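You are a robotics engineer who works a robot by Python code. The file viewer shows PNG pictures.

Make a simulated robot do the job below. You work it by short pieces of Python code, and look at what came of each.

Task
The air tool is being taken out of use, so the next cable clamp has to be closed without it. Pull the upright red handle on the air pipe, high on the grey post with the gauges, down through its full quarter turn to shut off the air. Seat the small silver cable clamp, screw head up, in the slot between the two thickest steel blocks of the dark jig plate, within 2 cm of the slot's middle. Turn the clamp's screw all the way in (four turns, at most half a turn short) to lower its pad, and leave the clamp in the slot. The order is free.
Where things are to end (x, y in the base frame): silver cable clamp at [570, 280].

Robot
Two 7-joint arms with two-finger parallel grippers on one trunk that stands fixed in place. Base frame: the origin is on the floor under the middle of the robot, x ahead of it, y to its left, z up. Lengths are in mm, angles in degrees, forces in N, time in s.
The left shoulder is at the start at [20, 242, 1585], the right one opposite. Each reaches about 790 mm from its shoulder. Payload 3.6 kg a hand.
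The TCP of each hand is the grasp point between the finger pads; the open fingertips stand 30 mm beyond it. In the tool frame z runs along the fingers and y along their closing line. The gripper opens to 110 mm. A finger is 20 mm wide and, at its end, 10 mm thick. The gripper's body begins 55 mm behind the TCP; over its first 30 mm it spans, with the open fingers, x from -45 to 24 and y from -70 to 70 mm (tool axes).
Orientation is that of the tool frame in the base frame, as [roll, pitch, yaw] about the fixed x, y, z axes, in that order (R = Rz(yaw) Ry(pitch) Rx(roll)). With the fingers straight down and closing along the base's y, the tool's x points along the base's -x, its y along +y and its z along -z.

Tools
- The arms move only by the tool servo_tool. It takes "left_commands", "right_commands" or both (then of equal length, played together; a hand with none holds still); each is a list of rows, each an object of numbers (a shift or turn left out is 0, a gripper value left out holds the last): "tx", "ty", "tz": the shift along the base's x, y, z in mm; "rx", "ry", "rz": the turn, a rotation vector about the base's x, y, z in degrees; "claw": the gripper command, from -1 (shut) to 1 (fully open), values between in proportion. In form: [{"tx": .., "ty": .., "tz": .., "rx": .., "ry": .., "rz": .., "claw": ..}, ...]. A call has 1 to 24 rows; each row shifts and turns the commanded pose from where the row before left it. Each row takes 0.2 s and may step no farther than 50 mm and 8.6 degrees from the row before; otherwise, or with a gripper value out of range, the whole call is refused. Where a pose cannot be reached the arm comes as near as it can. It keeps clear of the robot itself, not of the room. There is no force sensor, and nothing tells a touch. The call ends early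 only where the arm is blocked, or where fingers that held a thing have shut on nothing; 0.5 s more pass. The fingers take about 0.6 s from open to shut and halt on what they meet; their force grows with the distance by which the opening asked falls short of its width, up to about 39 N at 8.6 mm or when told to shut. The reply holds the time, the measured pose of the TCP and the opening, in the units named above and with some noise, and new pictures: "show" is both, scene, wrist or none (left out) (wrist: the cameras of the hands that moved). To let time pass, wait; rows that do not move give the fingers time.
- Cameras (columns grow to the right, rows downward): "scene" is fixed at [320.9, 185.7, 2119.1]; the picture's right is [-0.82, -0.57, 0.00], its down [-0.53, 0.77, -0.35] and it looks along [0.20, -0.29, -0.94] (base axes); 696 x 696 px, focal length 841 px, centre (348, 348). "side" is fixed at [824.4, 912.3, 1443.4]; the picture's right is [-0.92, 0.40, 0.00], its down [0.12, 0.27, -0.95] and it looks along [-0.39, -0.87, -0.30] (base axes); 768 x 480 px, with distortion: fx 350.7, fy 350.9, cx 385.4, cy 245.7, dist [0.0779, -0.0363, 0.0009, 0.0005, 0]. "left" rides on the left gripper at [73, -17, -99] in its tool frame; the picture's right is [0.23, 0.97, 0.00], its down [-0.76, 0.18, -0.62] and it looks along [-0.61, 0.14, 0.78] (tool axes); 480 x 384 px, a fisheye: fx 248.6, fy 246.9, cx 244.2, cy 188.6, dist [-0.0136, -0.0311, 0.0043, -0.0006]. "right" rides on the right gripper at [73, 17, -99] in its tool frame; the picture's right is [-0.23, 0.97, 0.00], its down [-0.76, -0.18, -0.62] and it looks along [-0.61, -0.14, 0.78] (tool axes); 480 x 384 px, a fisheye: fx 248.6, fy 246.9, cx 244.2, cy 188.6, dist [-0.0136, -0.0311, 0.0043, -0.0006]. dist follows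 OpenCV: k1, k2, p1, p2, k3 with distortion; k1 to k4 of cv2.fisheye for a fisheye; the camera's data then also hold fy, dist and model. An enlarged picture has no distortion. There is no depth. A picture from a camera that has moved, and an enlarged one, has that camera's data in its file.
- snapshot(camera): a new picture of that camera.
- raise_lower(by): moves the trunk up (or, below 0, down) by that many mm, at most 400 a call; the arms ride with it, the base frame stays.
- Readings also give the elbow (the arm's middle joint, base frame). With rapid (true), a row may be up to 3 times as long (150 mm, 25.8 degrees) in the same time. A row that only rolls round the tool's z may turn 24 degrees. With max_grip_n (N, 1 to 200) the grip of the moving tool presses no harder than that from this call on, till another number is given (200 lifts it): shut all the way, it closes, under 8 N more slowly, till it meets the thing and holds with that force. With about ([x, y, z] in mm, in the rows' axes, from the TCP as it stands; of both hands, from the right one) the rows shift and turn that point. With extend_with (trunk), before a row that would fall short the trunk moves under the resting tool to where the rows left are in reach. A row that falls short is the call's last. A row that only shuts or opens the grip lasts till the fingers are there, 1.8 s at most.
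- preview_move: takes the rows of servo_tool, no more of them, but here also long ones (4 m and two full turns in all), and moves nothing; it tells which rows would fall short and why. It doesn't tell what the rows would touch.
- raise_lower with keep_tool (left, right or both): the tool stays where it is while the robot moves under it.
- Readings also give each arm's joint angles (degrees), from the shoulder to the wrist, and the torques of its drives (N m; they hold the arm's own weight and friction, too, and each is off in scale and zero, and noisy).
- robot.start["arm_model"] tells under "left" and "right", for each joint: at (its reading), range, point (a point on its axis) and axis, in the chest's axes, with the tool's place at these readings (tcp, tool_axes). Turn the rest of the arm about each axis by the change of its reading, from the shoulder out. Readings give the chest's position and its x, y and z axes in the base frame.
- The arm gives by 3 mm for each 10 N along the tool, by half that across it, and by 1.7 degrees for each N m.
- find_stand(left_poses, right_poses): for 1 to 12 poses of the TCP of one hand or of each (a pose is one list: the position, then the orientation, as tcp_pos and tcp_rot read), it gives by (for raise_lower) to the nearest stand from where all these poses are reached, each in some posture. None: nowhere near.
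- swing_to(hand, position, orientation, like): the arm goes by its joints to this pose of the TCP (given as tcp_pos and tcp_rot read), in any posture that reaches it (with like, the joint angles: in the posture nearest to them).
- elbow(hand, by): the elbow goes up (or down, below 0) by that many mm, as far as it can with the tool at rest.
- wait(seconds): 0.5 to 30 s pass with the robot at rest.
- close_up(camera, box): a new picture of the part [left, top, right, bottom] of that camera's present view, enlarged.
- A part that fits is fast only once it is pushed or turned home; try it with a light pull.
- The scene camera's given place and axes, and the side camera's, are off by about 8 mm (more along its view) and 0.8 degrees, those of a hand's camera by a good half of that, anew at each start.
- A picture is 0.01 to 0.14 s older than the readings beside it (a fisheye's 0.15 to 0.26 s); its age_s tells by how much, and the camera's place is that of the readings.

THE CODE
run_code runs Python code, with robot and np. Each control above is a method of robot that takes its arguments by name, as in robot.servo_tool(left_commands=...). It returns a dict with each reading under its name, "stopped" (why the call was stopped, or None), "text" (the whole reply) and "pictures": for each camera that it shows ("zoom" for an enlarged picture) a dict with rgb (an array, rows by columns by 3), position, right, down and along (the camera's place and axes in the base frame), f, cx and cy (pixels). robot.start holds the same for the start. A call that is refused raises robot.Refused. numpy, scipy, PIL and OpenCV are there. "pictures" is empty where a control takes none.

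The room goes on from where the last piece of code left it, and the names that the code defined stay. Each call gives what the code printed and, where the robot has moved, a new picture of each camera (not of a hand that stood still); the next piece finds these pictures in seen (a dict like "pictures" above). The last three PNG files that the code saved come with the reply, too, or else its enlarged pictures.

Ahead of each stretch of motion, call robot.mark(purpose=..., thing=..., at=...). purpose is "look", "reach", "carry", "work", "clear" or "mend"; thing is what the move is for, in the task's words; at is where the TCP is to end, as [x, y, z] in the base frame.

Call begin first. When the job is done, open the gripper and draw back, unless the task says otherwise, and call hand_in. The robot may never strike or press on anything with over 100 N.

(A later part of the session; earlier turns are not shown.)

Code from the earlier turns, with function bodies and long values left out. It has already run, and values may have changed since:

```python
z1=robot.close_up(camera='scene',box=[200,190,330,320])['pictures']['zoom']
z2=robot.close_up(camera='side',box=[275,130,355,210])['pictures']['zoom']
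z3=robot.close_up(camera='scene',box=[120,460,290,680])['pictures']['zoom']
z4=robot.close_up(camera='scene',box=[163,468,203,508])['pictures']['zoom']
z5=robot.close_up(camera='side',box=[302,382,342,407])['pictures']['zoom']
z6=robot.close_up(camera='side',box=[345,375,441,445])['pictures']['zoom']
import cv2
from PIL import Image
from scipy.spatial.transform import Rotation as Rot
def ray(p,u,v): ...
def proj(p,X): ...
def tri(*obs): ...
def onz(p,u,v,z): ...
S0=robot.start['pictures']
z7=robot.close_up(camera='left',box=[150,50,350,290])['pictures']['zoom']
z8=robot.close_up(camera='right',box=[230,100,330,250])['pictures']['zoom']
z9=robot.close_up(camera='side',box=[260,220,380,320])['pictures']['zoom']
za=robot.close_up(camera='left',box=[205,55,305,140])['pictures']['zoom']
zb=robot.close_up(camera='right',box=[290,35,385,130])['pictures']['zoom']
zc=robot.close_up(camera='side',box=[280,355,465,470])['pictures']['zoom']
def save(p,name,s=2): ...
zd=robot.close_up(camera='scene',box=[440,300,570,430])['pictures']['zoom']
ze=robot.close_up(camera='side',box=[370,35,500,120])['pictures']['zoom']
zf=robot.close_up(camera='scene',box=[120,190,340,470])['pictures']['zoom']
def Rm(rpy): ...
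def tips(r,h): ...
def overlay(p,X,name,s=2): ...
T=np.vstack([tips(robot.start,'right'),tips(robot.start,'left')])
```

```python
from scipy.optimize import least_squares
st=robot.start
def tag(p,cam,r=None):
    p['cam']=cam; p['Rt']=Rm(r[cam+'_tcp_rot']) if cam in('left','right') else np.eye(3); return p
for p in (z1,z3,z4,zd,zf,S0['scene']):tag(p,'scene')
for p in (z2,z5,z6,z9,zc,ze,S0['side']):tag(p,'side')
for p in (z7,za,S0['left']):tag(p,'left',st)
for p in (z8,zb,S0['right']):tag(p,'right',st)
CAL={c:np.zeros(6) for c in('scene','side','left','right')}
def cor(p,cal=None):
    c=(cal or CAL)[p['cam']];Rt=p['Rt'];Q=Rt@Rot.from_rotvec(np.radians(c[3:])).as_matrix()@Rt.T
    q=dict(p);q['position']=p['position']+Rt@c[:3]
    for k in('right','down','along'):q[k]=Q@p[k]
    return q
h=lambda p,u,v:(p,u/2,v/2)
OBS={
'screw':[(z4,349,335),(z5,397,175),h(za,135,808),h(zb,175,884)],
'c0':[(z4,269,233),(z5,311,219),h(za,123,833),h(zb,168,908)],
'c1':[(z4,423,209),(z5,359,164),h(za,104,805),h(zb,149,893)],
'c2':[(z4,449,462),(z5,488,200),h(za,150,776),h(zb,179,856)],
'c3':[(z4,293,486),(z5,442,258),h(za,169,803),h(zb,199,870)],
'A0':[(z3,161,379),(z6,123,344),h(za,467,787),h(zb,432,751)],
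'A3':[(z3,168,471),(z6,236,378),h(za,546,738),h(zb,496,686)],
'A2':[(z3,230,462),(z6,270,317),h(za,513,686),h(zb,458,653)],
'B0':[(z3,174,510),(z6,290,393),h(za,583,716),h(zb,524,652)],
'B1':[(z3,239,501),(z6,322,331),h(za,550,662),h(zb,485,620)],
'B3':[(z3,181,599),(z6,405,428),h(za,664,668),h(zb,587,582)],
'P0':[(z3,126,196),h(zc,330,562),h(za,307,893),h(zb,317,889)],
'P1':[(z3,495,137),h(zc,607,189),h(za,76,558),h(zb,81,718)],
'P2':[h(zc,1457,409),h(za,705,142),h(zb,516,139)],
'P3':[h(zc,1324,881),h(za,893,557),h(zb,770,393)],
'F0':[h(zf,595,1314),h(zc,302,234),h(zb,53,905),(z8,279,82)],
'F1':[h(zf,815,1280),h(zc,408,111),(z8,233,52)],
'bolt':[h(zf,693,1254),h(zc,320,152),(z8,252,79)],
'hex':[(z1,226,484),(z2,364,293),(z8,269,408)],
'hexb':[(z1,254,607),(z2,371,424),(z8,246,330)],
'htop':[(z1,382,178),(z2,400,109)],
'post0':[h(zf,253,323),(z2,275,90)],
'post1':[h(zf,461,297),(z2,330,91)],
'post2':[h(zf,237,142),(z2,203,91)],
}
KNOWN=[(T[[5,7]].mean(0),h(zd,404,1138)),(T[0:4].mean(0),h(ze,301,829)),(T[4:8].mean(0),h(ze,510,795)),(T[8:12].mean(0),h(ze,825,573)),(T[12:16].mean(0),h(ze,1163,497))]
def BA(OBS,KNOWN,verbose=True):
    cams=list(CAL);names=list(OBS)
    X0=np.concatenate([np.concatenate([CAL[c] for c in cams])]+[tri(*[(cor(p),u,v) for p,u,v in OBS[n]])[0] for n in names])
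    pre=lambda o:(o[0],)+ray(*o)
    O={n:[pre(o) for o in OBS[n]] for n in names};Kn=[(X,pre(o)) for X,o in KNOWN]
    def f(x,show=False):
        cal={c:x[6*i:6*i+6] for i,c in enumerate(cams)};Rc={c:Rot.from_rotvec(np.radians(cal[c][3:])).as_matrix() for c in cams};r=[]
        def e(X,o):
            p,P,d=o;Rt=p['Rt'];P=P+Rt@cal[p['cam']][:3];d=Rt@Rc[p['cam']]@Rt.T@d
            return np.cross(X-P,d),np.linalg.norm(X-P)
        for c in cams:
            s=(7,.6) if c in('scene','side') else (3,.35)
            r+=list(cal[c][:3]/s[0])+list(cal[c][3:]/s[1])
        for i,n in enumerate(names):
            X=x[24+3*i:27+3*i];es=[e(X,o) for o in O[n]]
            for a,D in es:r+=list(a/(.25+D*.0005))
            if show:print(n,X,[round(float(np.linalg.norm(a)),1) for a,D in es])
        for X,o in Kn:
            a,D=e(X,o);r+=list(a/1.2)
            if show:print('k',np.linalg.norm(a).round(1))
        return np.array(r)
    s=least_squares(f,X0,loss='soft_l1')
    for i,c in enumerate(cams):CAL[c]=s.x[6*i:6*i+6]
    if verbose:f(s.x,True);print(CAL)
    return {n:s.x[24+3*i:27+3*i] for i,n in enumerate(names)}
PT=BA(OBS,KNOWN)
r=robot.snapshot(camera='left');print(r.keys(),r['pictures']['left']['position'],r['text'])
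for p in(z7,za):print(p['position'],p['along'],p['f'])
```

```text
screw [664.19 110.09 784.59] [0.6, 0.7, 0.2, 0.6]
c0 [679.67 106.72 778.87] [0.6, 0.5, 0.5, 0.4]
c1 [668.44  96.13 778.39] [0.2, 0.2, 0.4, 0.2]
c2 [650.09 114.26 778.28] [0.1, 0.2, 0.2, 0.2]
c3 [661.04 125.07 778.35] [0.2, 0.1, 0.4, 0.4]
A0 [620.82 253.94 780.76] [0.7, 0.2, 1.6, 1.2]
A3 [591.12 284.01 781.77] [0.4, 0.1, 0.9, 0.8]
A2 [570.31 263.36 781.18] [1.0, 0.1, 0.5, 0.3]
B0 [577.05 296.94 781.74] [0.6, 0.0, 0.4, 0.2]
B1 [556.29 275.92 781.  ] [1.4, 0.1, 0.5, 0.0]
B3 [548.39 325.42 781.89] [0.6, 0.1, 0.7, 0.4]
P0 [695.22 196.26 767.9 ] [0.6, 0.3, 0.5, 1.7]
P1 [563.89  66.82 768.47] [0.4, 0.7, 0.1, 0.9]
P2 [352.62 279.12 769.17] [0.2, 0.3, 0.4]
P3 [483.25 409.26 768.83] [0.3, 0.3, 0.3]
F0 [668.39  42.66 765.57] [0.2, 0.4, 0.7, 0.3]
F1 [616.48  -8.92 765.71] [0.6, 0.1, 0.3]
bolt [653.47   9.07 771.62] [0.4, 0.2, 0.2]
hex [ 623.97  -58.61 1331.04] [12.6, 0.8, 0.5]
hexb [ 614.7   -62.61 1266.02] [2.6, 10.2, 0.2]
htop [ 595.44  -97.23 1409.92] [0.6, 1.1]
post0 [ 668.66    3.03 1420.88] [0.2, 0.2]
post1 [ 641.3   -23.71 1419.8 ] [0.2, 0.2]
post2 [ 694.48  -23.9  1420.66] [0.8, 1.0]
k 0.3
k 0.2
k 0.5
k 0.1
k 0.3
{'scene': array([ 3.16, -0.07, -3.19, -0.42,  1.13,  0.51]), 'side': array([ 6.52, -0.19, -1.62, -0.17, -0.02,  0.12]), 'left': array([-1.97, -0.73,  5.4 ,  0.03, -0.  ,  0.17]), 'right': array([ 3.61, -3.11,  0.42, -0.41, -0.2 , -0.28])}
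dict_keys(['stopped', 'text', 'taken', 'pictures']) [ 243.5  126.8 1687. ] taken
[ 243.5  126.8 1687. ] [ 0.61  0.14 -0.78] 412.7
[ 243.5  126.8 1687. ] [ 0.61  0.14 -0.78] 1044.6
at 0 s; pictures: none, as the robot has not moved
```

```python
OBS.pop('hex');OBS.pop('hexb')
PT=BA(OBS,KNOWN,False);print(CAL)
d=PT['P2']-PT['P1']+PT['P3']-PT['P0'];ang=np.degrees(np.arctan2(d[1],d[0]))-90;print('bench',ang)
U=np.array([np.cos(np.radians(ang)),np.sin(np.radians(ang)),0]);V=np.array([-U[1],U[0],0]);Z=np.array([0,0,1.])
uvz=lambda X:np.array([X@U,X@V,X[2]])
for n in PT:print(n,PT[n],uvz(PT[n]))
zg=tag(robot.close_up(camera='side',box=[295,172,343,202])['pictures']['zoom'],'side')
zh=tag(robot.close_up(camera='right',box=[255,200,300,245])['pictures']['zoom'],'right',st)
zi=tag(robot.close_up(camera='scene',box=[240,240,295,295])['pictures']['zoom'],'scene')
def rpy(R):return [float(a) for a in Rot.from_matrix(R).as_euler('xyz',degrees=True)]
def Rdown(a): # tool x heading a (deg)
    x=np.array([np.cos(np.radians(a)),np.sin(np.radians(a)),0]);return np.stack([x,np.cross(-Z,x),-Z],1)
for a in (45,135,225,315):
    print(a,robot.find_stand(left_poses=[[664,110,810]+rpy(Rdown(a)),[573,280,818]+rpy(Rdown(a))])['text'])
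print(robot.find_stand(left_poses=[[573,280,818]+rpy(Rdown(180))])['text'])
save(zg,'a.png');save(zh,'b.png');save(zi,'c.png',1)
```

```text
{'scene': array([ 0.84, -1.98, -3.34, -0.28,  0.94,  0.43]), 'side': array([ 6.71,  0.55, -0.74, -0.16, -0.13,  0.15]), 'left': array([-2.69, -0.38,  4.94, -0.03, -0.08,  0.19]), 'right': array([ 0.53,  0.09, -2.33, -0.27, -0.1 , -0.25])}
bench 44.83520814722377
screw [666.14 111.19 785.45] [ 550.78 -390.83  785.45]
c0 [681.63 107.81 779.73] [ 559.38 -404.15  779.73]
c1 [670.41  97.22 779.24] [ 543.96 -403.74  779.24]
c2 [652.07 115.37 779.12] [ 543.75 -377.94  779.12]
c3 [663.01 126.17 779.2 ] [ 559.13 -378.    779.2 ]
A0 [622.81 255.09 781.68] [ 621.51 -258.23  781.68]
A3 [593.15 285.18 782.67] [ 621.7  -215.98  782.67]
A2 [572.32 264.55 782.04] [ 592.38 -215.93  782.04]
B0 [579.06 298.12 782.63] [ 620.83 -196.87  782.63]
B1 [558.3  277.12 781.85] [ 591.3  -197.12  781.85]
B3 [550.42 326.62 782.77] [ 620.61 -156.47  782.77]
P0 [697.21 197.35 768.86] [ 633.56 -351.63  768.86]
P1 [565.85  67.98 769.13] [ 449.2  -350.75  769.13]
P2 [354.66 280.43 769.76] [449.23 -51.19 769.76]
P3 [485.29 410.45 769.69] [633.53 -51.09 769.69]
F0 [670.39  43.7  766.35] [ 506.21 -441.68  766.35]
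F1 [618.48  -7.85 766.39] [ 433.05 -441.64  766.39]
bolt [655.44  10.13 772.36] [ 471.94 -454.95  772.36]
htop [ 595.27  -97.74 1410.09] [ 353.22 -489.02 1410.09]
post0 [ 668.74    2.3  1421.21] [ 475.85 -469.88 1421.21]
post1 [ 641.34  -24.41 1420.03] [ 437.59 -469.49 1420.03]
post2 [ 694.53  -24.65 1421.06] [ 475.14 -507.17 1421.06]
45 by: -600.0
135 by: -600.0
225 by: -600.0
315 by: -600.0
by: -500.0
at 0 s; pictures: scene, side, a.png, b.png, c.png
```

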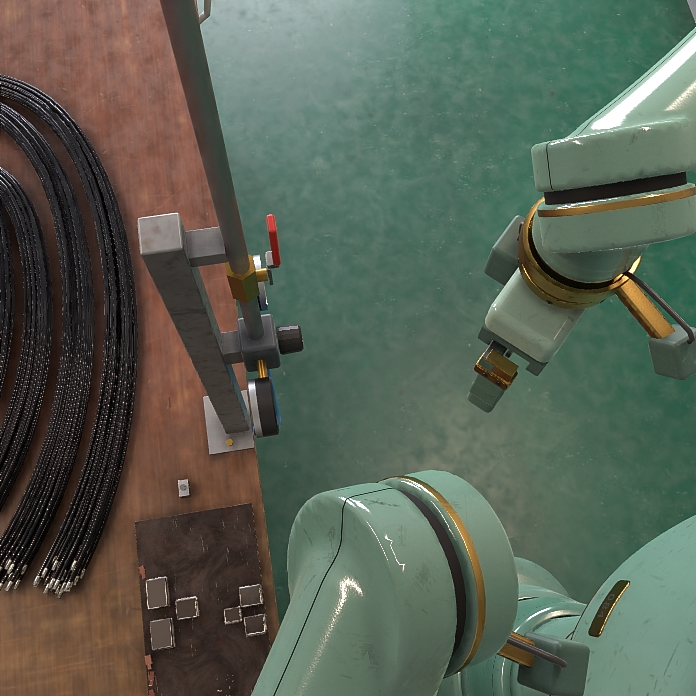

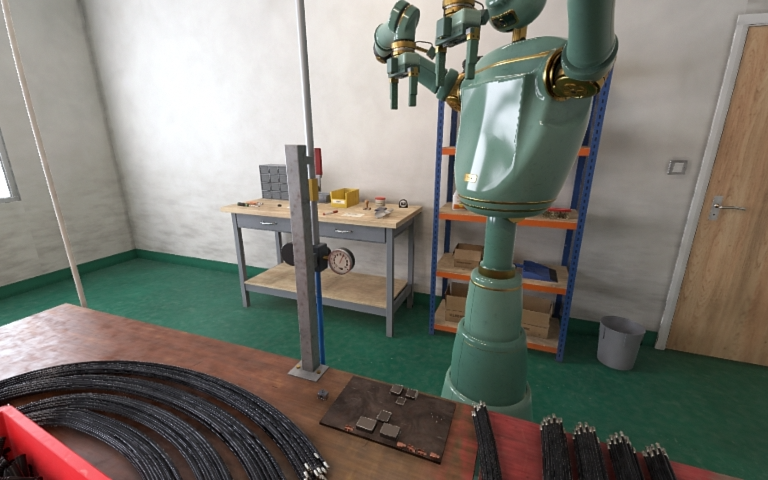

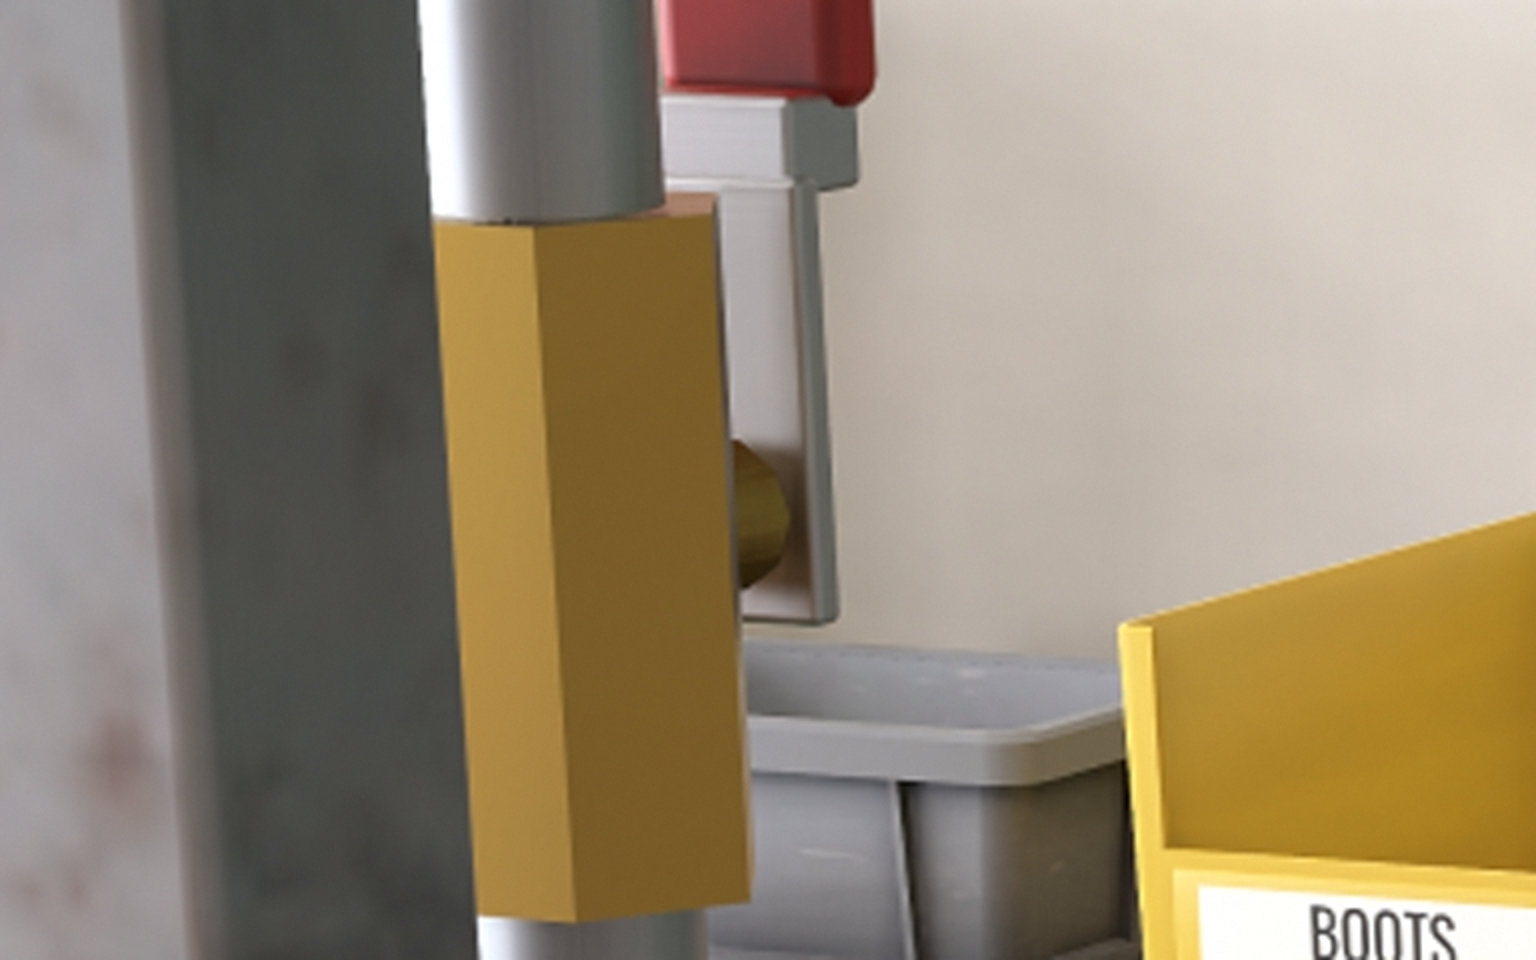

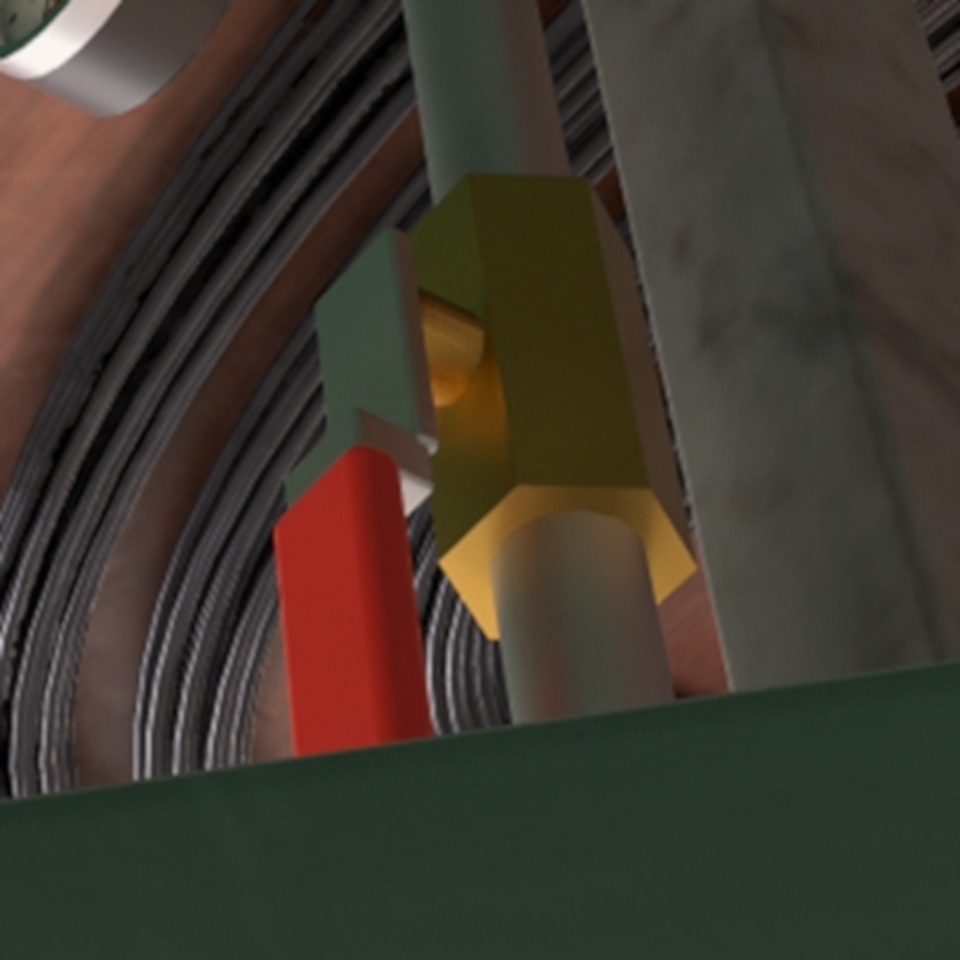

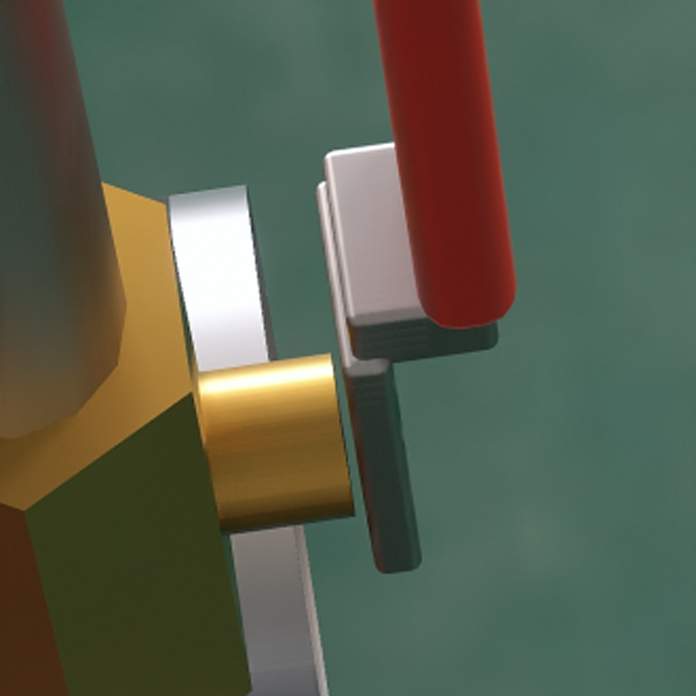

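```python
OBS.update({'hex':[(z1,226,484),h(zg,713,213),h(zh,650,489)],'hexb':[(z1,254,607),h(zg,750,902),h(zh,588,179)],'hex2':[(z1,143,456),h(zg,535,227),h(zh,697,568)],'lev':[(zi,421,568),h(zg,838,622),h(zh,392,228)]})
PT=BA(OBS,KNOWN)
for n in PT:print(n,uvz(PT[n]))
print('stem end',uvz(tri((cor(zi),343,435),h(cor(zg),735,515))[0]))
print('red bottom',uvz(tri((cor(zi),470,320),h(cor(zg),848,103),h(cor(zh),372,450))[0]))
AM=st['arm_model']
def fk(hand,q,full=False):
    m=AM[hand];R=np.eye(3);t=np.zeros(3);pts=[]
    for i in range(7):
        p=np.array(m['point'][i]);pts.append(R@p+t)
        Q=Rot.from_rotvec(np.array(m['axis'][i])*np.radians(q[i]-m['at'][i])).as_matrix()
        t=R@(p-Q@p)+t;R=R@Q
    P=R@m['tcp']+t;RR=R@np.array(m['tool_axes']).T
    return (P,RR,pts) if full else (P,RR)
def ik(hand,P,R,q0,chest,w=.02):
    C,A=chest;Pc=A@(np.array(P)-C);Rc=A@R;rg=np.array(AM[hand]['range'])
    def f(q):
        p,r=fk(hand,q);return np.r_[p-Pc,3*Rot.from_matrix(r@Rc.T).as_rotvec(degrees=True),w*(q-q0)]
    s=least_squares(f,np.clip(q0,rg[:,0]+.1,rg[:,1]-.1),bounds=(rg[:,0],rg[:,1]));return s.x,np.linalg.norm(s.fun[:6])
chest=lambda r:(np.array(r['chest position']),np.array(r['chest axes']))
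def path(P0,R0,way,smax=40,amax=8):
    rows=[];P0=np.array(P0,float)
    for P1,R1 in way:
        d=np.array(P1)-P0;w=Rot.from_matrix(R1@R0.T).as_rotvec(degrees=True)
        n=max(1,int(np.ceil(max(np.linalg.norm(d)/smax,np.linalg.norm(w)/amax))))
        rows+=[dict(zip(('tx','ty','tz','rx','ry','rz'),map(float,np.r_[d,w]/n))) for _ in range(n)]
        P0,R0=np.array(P1,float),R1
    return rows
def RU(a): return Rot.from_rotvec(U*np.radians(a)).as_matrix()
Rv=np.stack([-Z,np.cross(U,-Z),U],1)
for nm,R1 in (('cam down',Rv),('cam up',RU(180)@Rv)):
  for sg in(1,-1):
    q=np.array(st['right_joint angles']);P0=np.array(st['right_tcp_pos']);R0=Rm(st['right_tcp_rot'])
    hub=U*335-V*489+Z*1303;P1=hub+Z*85
    w=Rot.from_matrix(R1@R0.T).as_rotvec()
    for s in np.linspace(0,1,10):q,e=ik('right',P0+(P1-P0)*s,Rot.from_rotvec(w*s).as_matrix()@R0,q,chest(st))
    print(nm,sg,np.degrees(np.linalg.norm(w)),q,e)
    for a in (30,60,90):q,e=ik('right',hub+RU(sg*a)@Z*85,RU(sg*a)@R1,q,chest(st))
    print('   ',q,e)
```

```text
screw [664.89 112.24 785.33] [0.5, 0.7, 0.2, 0.6]
c0 [680.36 108.87 779.6 ] [0.7, 0.5, 0.4, 0.5]
c1 [669.15  98.28 779.12] [0.3, 0.2, 0.4, 0.3]
c2 [650.81 116.41 779.03] [0.1, 0.2, 0.2, 0.3]
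c3 [661.75 127.2  779.09] [0.1, 0.1, 0.4, 0.4]
A0 [621.56 255.98 781.61] [0.8, 0.2, 1.5, 1.3]
A3 [591.91 286.01 782.63] [0.5, 0.1, 0.9, 0.7]
A2 [571.1  265.37 782.03] [1.0, 0.1, 0.5, 0.3]
B0 [577.83 298.92 782.6 ] [0.6, 0.0, 0.4, 0.2]
B1 [557.08 277.93 781.86] [1.3, 0.1, 0.5, 0.0]
B3 [549.21 327.38 782.77] [0.7, 0.1, 0.7, 0.3]
P0 [695.9  198.34 768.7 ] [0.7, 0.2, 0.5, 1.7]
P1 [564.64  69.04 769.24] [0.4, 0.9, 0.1, 0.9]
P2 [353.62 281.06 770.15] [0.1, 0.3, 0.3]
P3 [484.09 411.04 769.76] [0.3, 0.2, 0.3]
F0 [669.11  44.84 766.28] [0.2, 0.4, 0.7, 0.2]
F1 [617.23  -6.69 766.41] [0.5, 0.1, 0.2]
bolt [654.18  11.28 772.3 ] [0.5, 0.2, 0.3]
htop [ 595.12  -97.67 1409.5 ] [0.3, 0.4]
post0 [ 668.61    2.27 1420.44] [0.5, 0.6]
post1 [ 641.2   -24.43 1419.32] [0.2, 0.3]
post2 [ 694.41  -24.65 1420.24] [0.4, 0.5]
hex [ 610.09  -59.02 1330.75] [0.1, 0.1, 0.0]
hexb [ 610.47  -58.84 1270.94] [0.1, 0.2, 0.0]
hex2 [ 626.53  -54.59 1330.71] [0.2, 0.1, 0.1]
lev [ 594.64  -86.31 1290.94] [0.2, 0.2, 0.1]
k 0.4
k 0.2
k 0.4
k 0.3
k 0.3
{'scene': array([ 1.73, -3.34, -3.54, -0.18,  1.03,  0.45]), 'side': array([ 6.52,  1.02, -2.04, -0.18, -0.01,  0.17]), 'left': array([-2.4 , -0.18,  5.86, -0.06, -0.05,  0.16]), 'right': array([ 2.53,  1.73, -0.77, -0.26, -0.18, -0.24])}
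screw [ 550.63 -389.2   785.33]
c0 [ 559.23 -402.5   779.6 ]
c1 [ 543.81 -402.1   779.12]
c2 [ 543.59 -376.32  779.03]
c3 [ 558.96 -376.38  779.09]
A0 [ 621.25 -256.72  781.61]
A3 [ 621.41 -214.52  782.63]
A2 [ 592.09 -214.48  782.03]
B0 [ 620.52 -195.44  782.6 ]
B1 [ 591.   -195.69  781.86]
B3 [ 620.29 -155.08  782.77]
P0 [ 633.33 -350.01  768.7 ]
P1 [ 449.08 -349.15  769.24]
P2 [448.94 -50.01 770.15]
P3 [633.1  -49.84 769.76]
F0 [ 506.1  -439.97  766.28]
F1 [ 432.99 -439.93  766.41]
bolt [ 471.86 -453.25  772.3 ]
htop [ 353.16 -488.86 1409.5 ]
post0 [ 475.74 -469.81 1420.44]
post1 [ 437.47 -469.41 1419.32]
post2 [ 475.05 -507.09 1420.24]
hex [ 391.02 -472.01 1330.75]
hexb [ 391.42 -472.15 1270.94]
hex2 [ 405.8  -480.46 1330.71]
lev [ 360.82 -480.47 1290.94]
stem end [ 365.14 -488.55 1300.7 ]
red bottom [ 353.31 -481.02 1335.9 ]
cam down 1 98.39791486261169 [  47.1    38.94  -62.22   88.24 -162.88   -4.82 -136.75] 0.00811761794005109
    [  58.78   30.58  -87.01   50.61 -135.21  -39.98  -42.96] 0.01859001563179674
cam down -1 98.39791486261169 [  47.1    38.94  -62.22   88.24 -162.88   -4.82 -136.75] 0.00811761794005109
    [  75.18   32.41 -105.99   73.81 -164.    -27.42 -172.  ] 115.54817342503986
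cam up 1 148.64425561028276 [ 42.12  36.48 -54.    88.2  -48.66   6.65 -81.34] 0.003939490399235094
    [ 45.93  26.51 -53.89  50.48 -21.18  37.02 -39.43] 0.0062044617067050205
cam up -1 148.64425561028276 [ 42.12  36.48 -54.    88.2  -48.66   6.65 -81.34] 0.003939490399235094
    [  43.52   34.66  -76.63   89.4   -86.71  -20.38 -119.58] 0.004127916958966057
at 0 s; pictures: none, as the robot has not moved
```

```python
hub=U*338-V*489+Z*1300.8
Rup=RU(180)@Rv
for dz in (0,-200,-260):
  ch=(chest(st)[0]+Z*dz,chest(st)[1])
  for sg in(1,-1):
    q=np.array(st['right_joint angles']);P0=np.array(st['right_tcp_pos'])+Z*dz;R0=Rm(st['right_tcp_rot'])
    P1=hub+Z*85-U*70
    w=Rot.from_matrix(Rup@R0.T).as_rotvec()
    for s in np.linspace(0,1,10):q,e=ik('right',P0+(P1-P0)*s,Rot.from_rotvec(w*s).as_matrix()@R0,q,ch)
    print(dz,sg,q,round(e,1))
    for a in (0,30,60,90):
        q,e=ik('right',hub+RU(sg*a)@Z*85,RU(sg*a)@Rup,q,ch)
        print('   ',a,q,round(e,1))
rows=path(st['right_tcp_pos'],Rm(st['right_tcp_rot']),[(hub+Z*85-U*70,Rup),(hub+Z*85,Rup)]+[(hub+RU(a)@Z*85,RU(a)@Rup) for a in(30,60,90)],400,40)
print(robot.preview_move(right_commands=rows))
```

```text
0 1 [ 32.95  46.54 -48.34  99.39 -38.28   7.08 -91.08] 0.0
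    0 [ 43.04  36.29 -55.46  87.32 -39.16   6.22 -90.14] 0.0
    30 [ 45.01  34.73 -54.23  76.5  -27.96  16.28 -76.49] 0.0
    60 [ 47.09  31.54 -56.18  62.91 -19.12  27.02 -61.55] 0.0
    90 [ 48.33  26.81 -59.88  48.93 -12.55  37.39 -44.32] 0.0
0 -1 [ 32.95  46.54 -48.34  99.39 -38.28   7.08 -91.08] 0.0
    0 [ 43.04  36.29 -55.46  87.32 -39.16   6.22 -90.14] 0.0
    30 [  41.34   36.29  -59.45   93.55  -52.79   -2.41 -103.41] 0.0
    60 [  38.62   34.48  -62.88   93.94  -71.63   -7.91 -114.92] 0.0
    90 [  41.27   33.48  -73.22   88.41  -91.04  -17.95 -118.57] 0.0
-200 1 [ 100.98   59.87 -103.52  112.07  -35.28  -10.07  -45.79] 0.0
    0 [  99.24   46.97 -102.4   100.08  -34.02  -11.37  -44.66] 0.0
    30 [ 86.83  47.26 -87.29  91.26 -25.65   1.13 -37.1 ] 0.0
    60 [ 78.98  45.66 -80.53  83.38 -14.46   9.04 -27.87] 0.0
    90 [ 73.01  43.99 -78.14  78.63  -2.66  13.27 -16.17] 0.0
-200 -1 [ 100.98   59.87 -103.52  112.07  -35.28  -10.07  -45.79] 0.0
    0 [  99.24   46.97 -102.4   100.08  -34.02  -11.37  -44.66] 0.0
    30 [ 109.22   43.26 -116.99  107.64  -31.49  -25.82  -63.68] 0.0
    60 [ 113.52   37.39 -128.05  112.    -30.19  -39.88  -84.03] 0.0
    90 [ 113.67   30.88 -137.31  111.92  -31.28  -52.07 -103.76] 0.0
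-260 1 [  75.16   56.41  -59.57  110.9  -118.18   24.11   13.28] 0.1
    0 [  78.05   43.59  -62.15   98.93 -122.47   25.07   12.48] 0.0
    30 [  72.92   41.6   -54.91   90.53 -103.7    26.84   17.01] 0.0
    60 [ 67.11  39.28 -49.09  83.87 -92.15  28.82  27.81] 0.0
    90 [ 61.45  37.85 -46.35  80.86 -84.96  28.14  45.78] 0.0
-260 -1 [  75.16   56.41  -59.57  110.9  -118.18   24.11   13.28] 0.1
    0 [  78.05   43.59  -62.15   98.93 -122.47   25.07   12.48] 0.0
    30 [  78.09   43.54  -65.27  106.92 -143.62   27.83    3.15] 0.0
    60 [  77.08   43.51  -70.47  112.47 -162.77   29.49   -9.62] 0.0
    90 [  61.26   39.54  -58.92  114.02 -164.     32.35  -52.12] 0.0
{'stopped': None, 'text': 'every row is in reach', 'every row is in reach': '', 'pictures': {}}
at 0 s; pictures: scene, side
```

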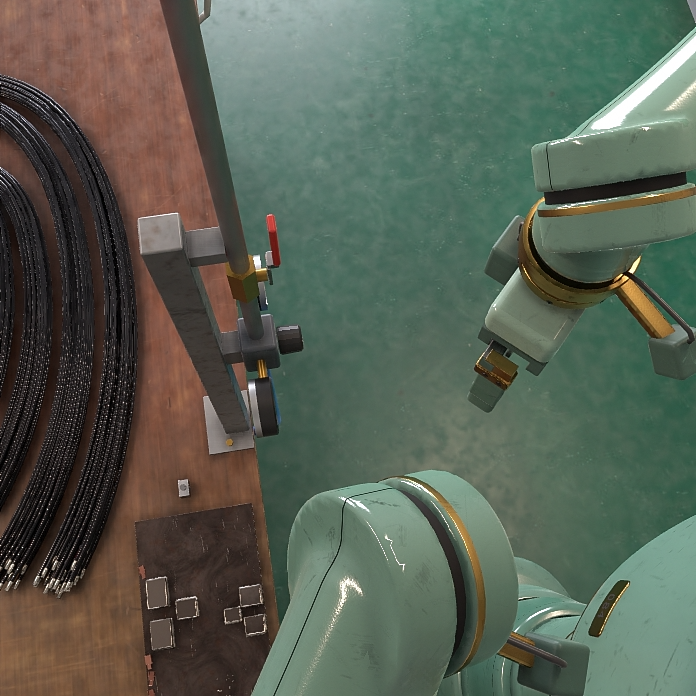

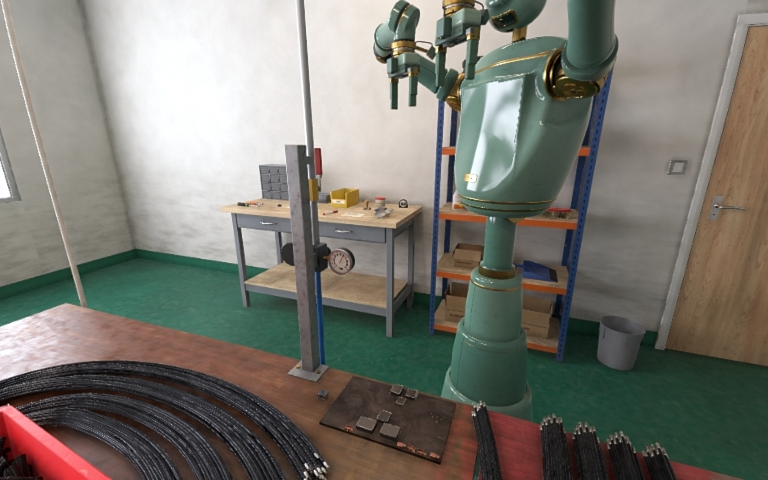

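```python
cl=lambda w:float(w/55-1)
LOG=[]
def rep(r,hand):
    LOG.append(r);P=np.array(r[hand+'_tcp_pos'])
    print(r['stopped'],'t',r['clock'],'pos',P,'uvz',uvz(P),'rot',r[hand+'_tcp_rot'],'w',r[hand+'_grip_width'],'\n  q',r[hand+'_joint angles'],'tq',r[hand+'_joint torques'],'chest',r['chest position'])
def zoom(cam,box,r=None):return tag(robot.close_up(camera=cam,box=[int(round(b)) for b in box])['pictures']['zoom'],cam,r or LOG[-1])
def snap(cam,r=None):return tag(robot.snapshot(camera=cam)['pictures'][cam],cam,r or LOG[-1])
def zat(cam,X,half):
    p=cor(snap(cam)) if cam in('left','right') else cor(S0[cam]);c=proj(p,np.array(X,float))[0];hy=half*.625 if cam=='side' else half
    return zoom(cam,[c[0]-half,c[1]-hy,c[0]+half,c[1]+hy])
Ppre=hub+Z*85-U*55
rows=path(st['right_tcp_pos'],Rm(st['right_tcp_rot']),[(Ppre,Rup)])
for i,w in enumerate(rows):w['claw']=cl(110-(110-46)*min(1,(i+1)/10))
robot.mark(purpose='reach',thing='red handle',at=(hub+Z*85).tolist())
r=robot.servo_tool(right_commands=rows);rep(r,'right');print(rpy(Rup),Rm(r['right_tcp_rot']))
v1=zat('right',hub+Z*60+U*15,70)
X=np.array([PT['hex'],PT['hexb'],PT['lev'],PT['htop'],hub+U*23]+list(tips(r,'right')))
overlay(cor(v1),X,'a.png')
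```

```text
None t 4.9 pos [ 543.5 -149.1 1386.4] uvz [ 280.29 -488.94 1386.4 ] rot [141.9, -89.6, 83.1] w 46.3 
  q [35.4, 45.1, -50.4, 98.0, -42.1, 6.4, -86.8] tq [11.97, 4.55, 5.14, 4.24, 0.21, -0.13, -0.08] chest [-0.2, -0.3, 1585.3]
solution.py:74: UserWarning: Gimbal lock detected. Setting third angle to zero since it is not possible to uniquely determine all angles.
[-135.16479185277623, -89.99999999999999, 0.0] [[ 0.    0.71  0.71]
 [ 0.01 -0.71  0.71]
 [ 1.    0.   -0.01]]
at 5 s; pictures: scene, right, side, a.png
```

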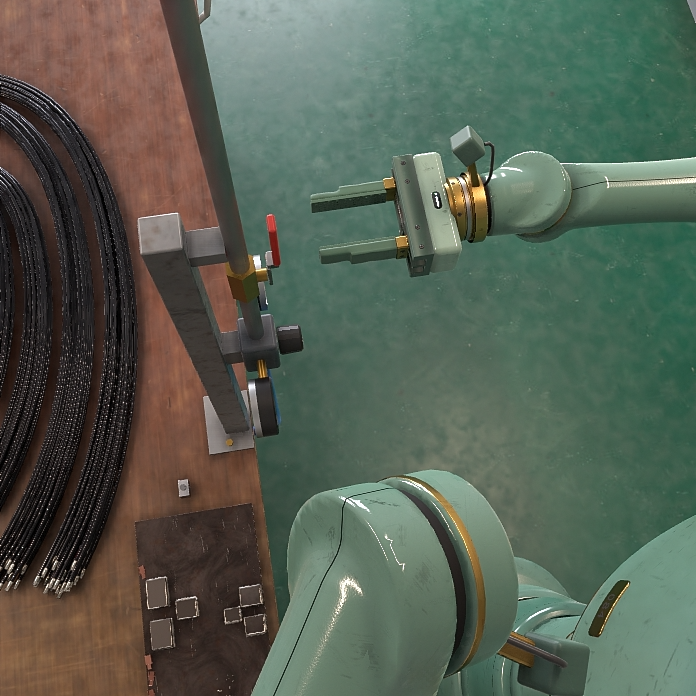

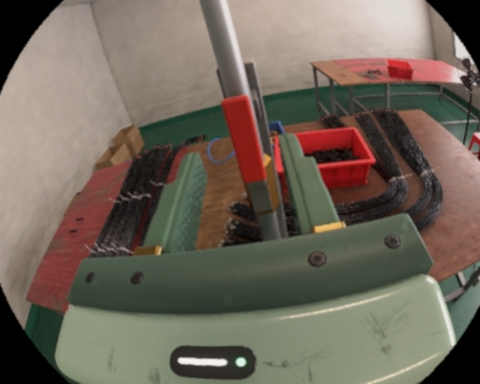

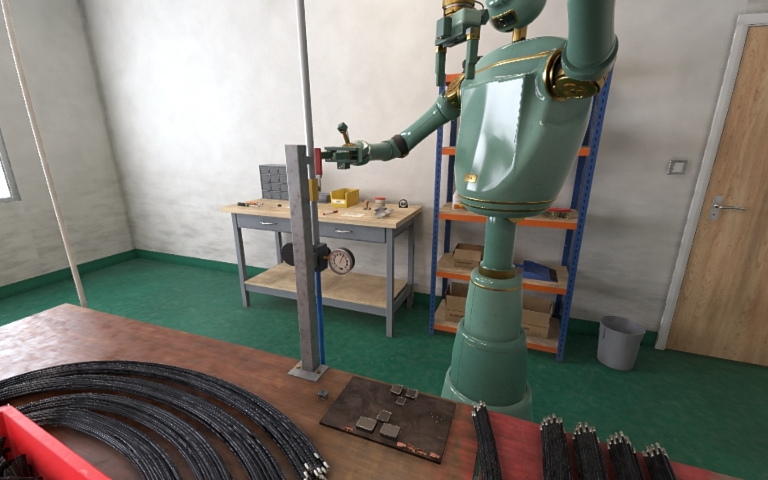

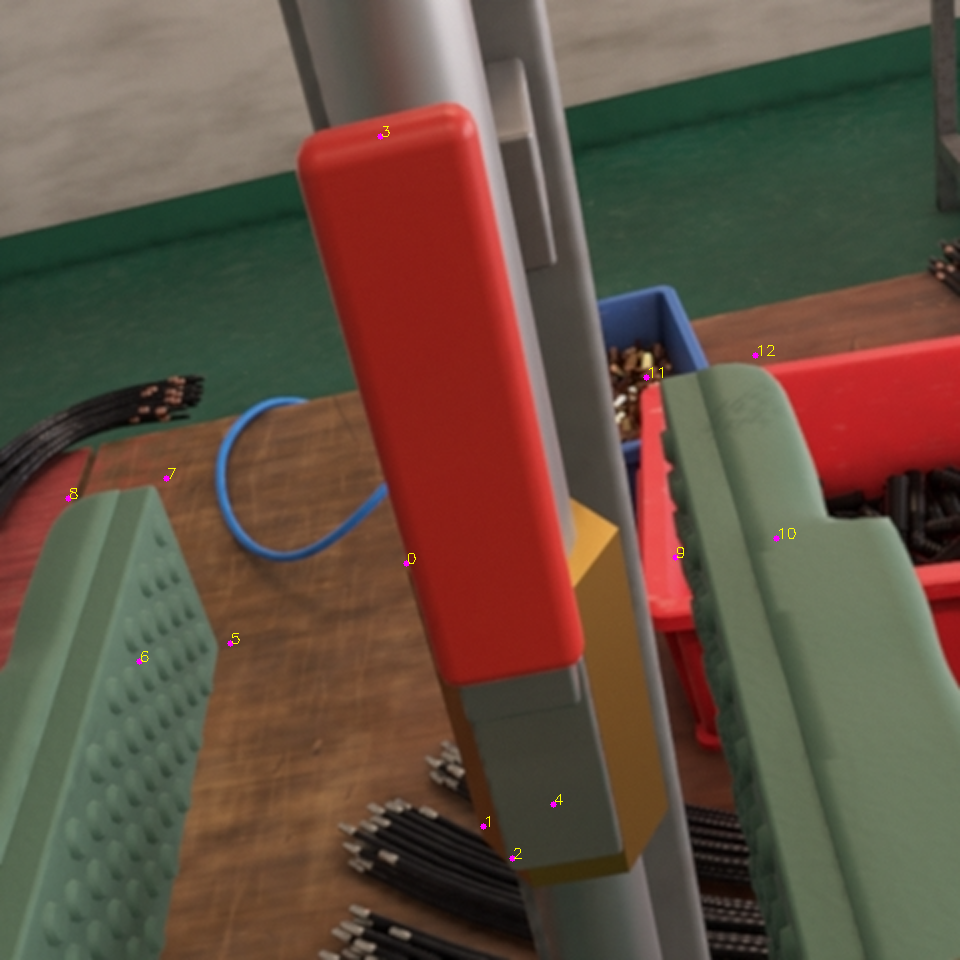

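```python
def row(d=(0,0,0),w=(0,0,0),claw=None):
    o=dict(zip(('tx','ty','tz','rx','ry','rz'),map(float,np.r_[d,w])))
    if claw is not None:o['claw']=float(claw)
    return o
def tcp_fk(r,hand):
    C,A=chest(r);p,R=fk(hand,r[hand+'_joint angles']);return C+A.T@p
def tcp_cam(p):return p['position']-p['Rt']@[73,17 if p['cam']=='right' else -17,-99]
print(uvz(tcp_cam(v1)),uvz(tcp_fk(r,'right')))
r=robot.servo_tool(right_commands=[row(U*25),row(U*21),row(U*10),row(claw=-1)],max_grip_n=16);rep(r,'right');print(uvz(tcp_fk(r,'right')))
g0=zoom('scene',[215,175,335,295])
robot.mark(purpose='work',thing='red handle',at=(hub+RU(90)@Z*85).tolist())
def arc(a0,a1,n):
    A=np.linspace(a0,a1,n+1);return [row((RU(b)-RU(a))@Z*85,U*(b-a)) for a,b in zip(A[:-1],A[1:])]
r=robot.servo_tool(right_commands=arc(0,3,2));rep(r,'right');print(uvz(tcp_fk(r,'right')))
g1=zoom('scene',[215,175,335,295])
save(np.hstack([g0['rgb'],g1['rgb']]),'a.png',1)
```

```text
[ 279.75 -489.37 1387.38] [ 280.57 -486.66 1387.17]
None t 7.6 pos [ 584.1 -107.3 1387.8] uvz [ 338.55 -487.92 1387.8 ] rot [96.1, -89.6, 128.8] w 19.5 
  q [43.1, 36.7, -55.7, 88.5, -43.2, 5.2, -85.7] tq [11.85, 2.01, 4.07, 4.04, 0.22, 0.23, 0.11] chest [0.2, -0.5, 1585.3]
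[ 337.09 -486.45 1388.59]
None t 8.4 pos [ 584.9 -107.8 1388.1] uvz [ 338.77 -488.84 1388.1 ] rot [-94.2, -88.1, -40.5] w 20.1 
  q [43.2, 36.5, -55.4, 87.5, -42.4, 6.6, -84.9] tq [12.39, 4.52, 6.43, 2.24, 0.51, -0.34, 0.42] chest [-0.4, 1.8, 1584.9]
[ 338.83 -487.47 1387.38]
at 8 s; pictures: scene, right, side, a.png
```

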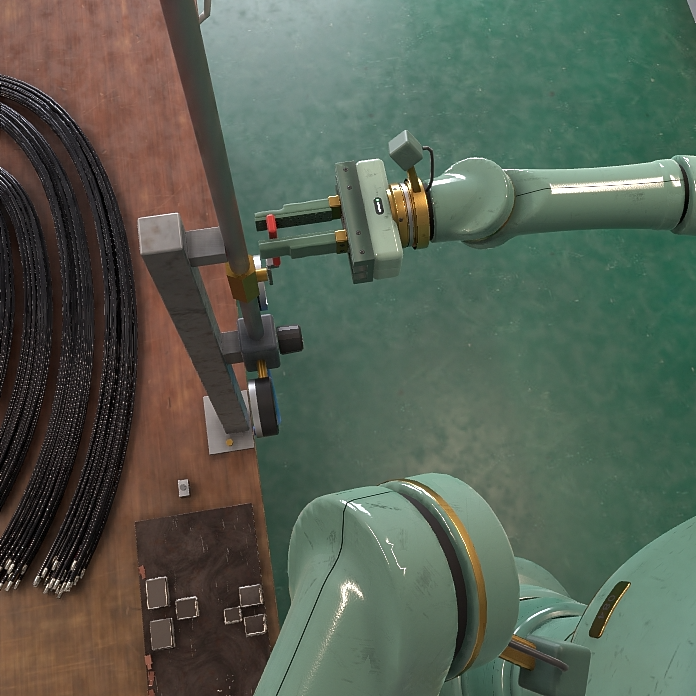

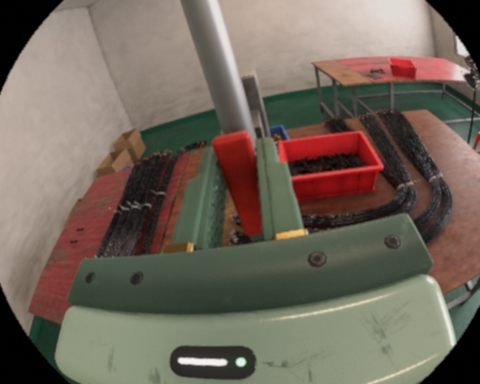

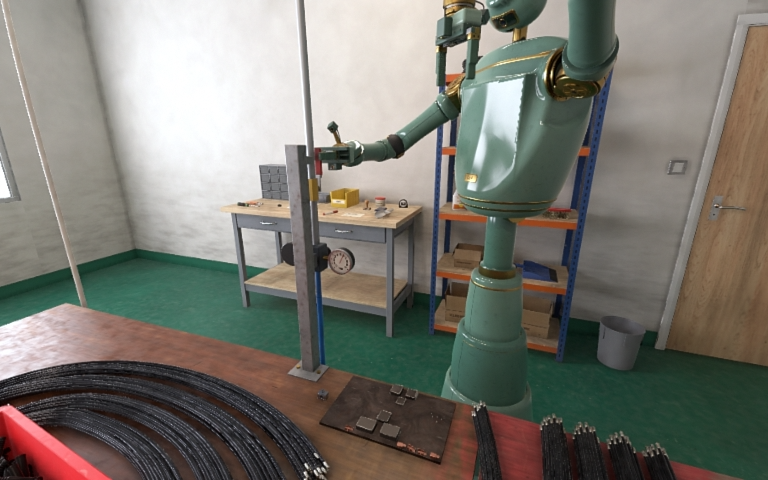

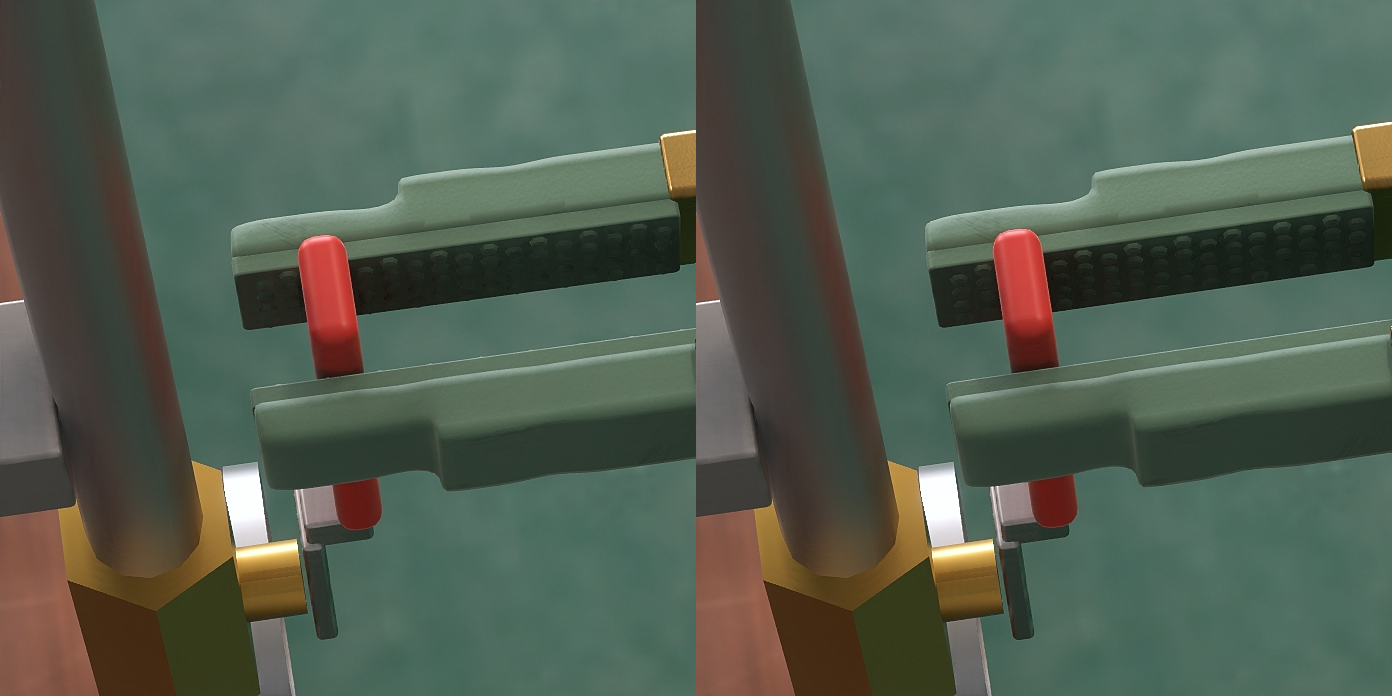

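```python
robot.mark(purpose='work',thing='red handle',at=(hub+RU(-90)@Z*85).tolist())
print(robot.preview_move(right_commands=arc(3,-91,16))['text'])
r=robot.servo_tool(right_commands=arc(3,-12,4),max_grip_n=25);rep(r,'right')
if uvz(np.array(r['right_tcp_pos']))[1]>-479 and not r['stopped']:
    r=robot.servo_tool(right_commands=arc(-12,-84,13)+arc(-84,-91,3));rep(r,'right')
R=Rm(r['right_tcp_rot']);print('roll',Rot.from_matrix(R@Rup.T).as_rotvec(degrees=True)@U)
g2=zoom('scene',[215,240,365,390]);g3=zoom('side',[290,155,390,218]);g4=zoom('side',[310,240,374,280])
```

```text
every row is in reach
None t 9.6 pos [ 571.6  -95.8 1385.2] uvz [ 337.8  -470.95 1385.2 ] rot [89.3, -78.2, 135.5] w 19.4 
  q [42.3, 36.9, -56.9, 91.4, -48.5, 1.9, -90.6] tq [11.78, 2.52, 3.41, 4.24, -0.05, 0.36, -0.15] chest [2.2, -0.6, 1585.4]
None t 13.0 pos [ 522.7  -47.6 1300.6] uvz [ 337.1 -402.3 1300.6] rot [90.0, 0.5, 135.1] w 19.7 
  q [40.0, 33.4, -71.7, 89.0, -91.8, -16.9, -120.0] tq [12.1, 3.39, 4.85, 3.11, -0.17, -0.99, -0.5] chest [0.5, 0.8, 1584.7]
roll -90.49982422688213
at 13 s; pictures: scene, right, side, 041_zoom.png, 042_zoom.png, 043_zoom.png
```

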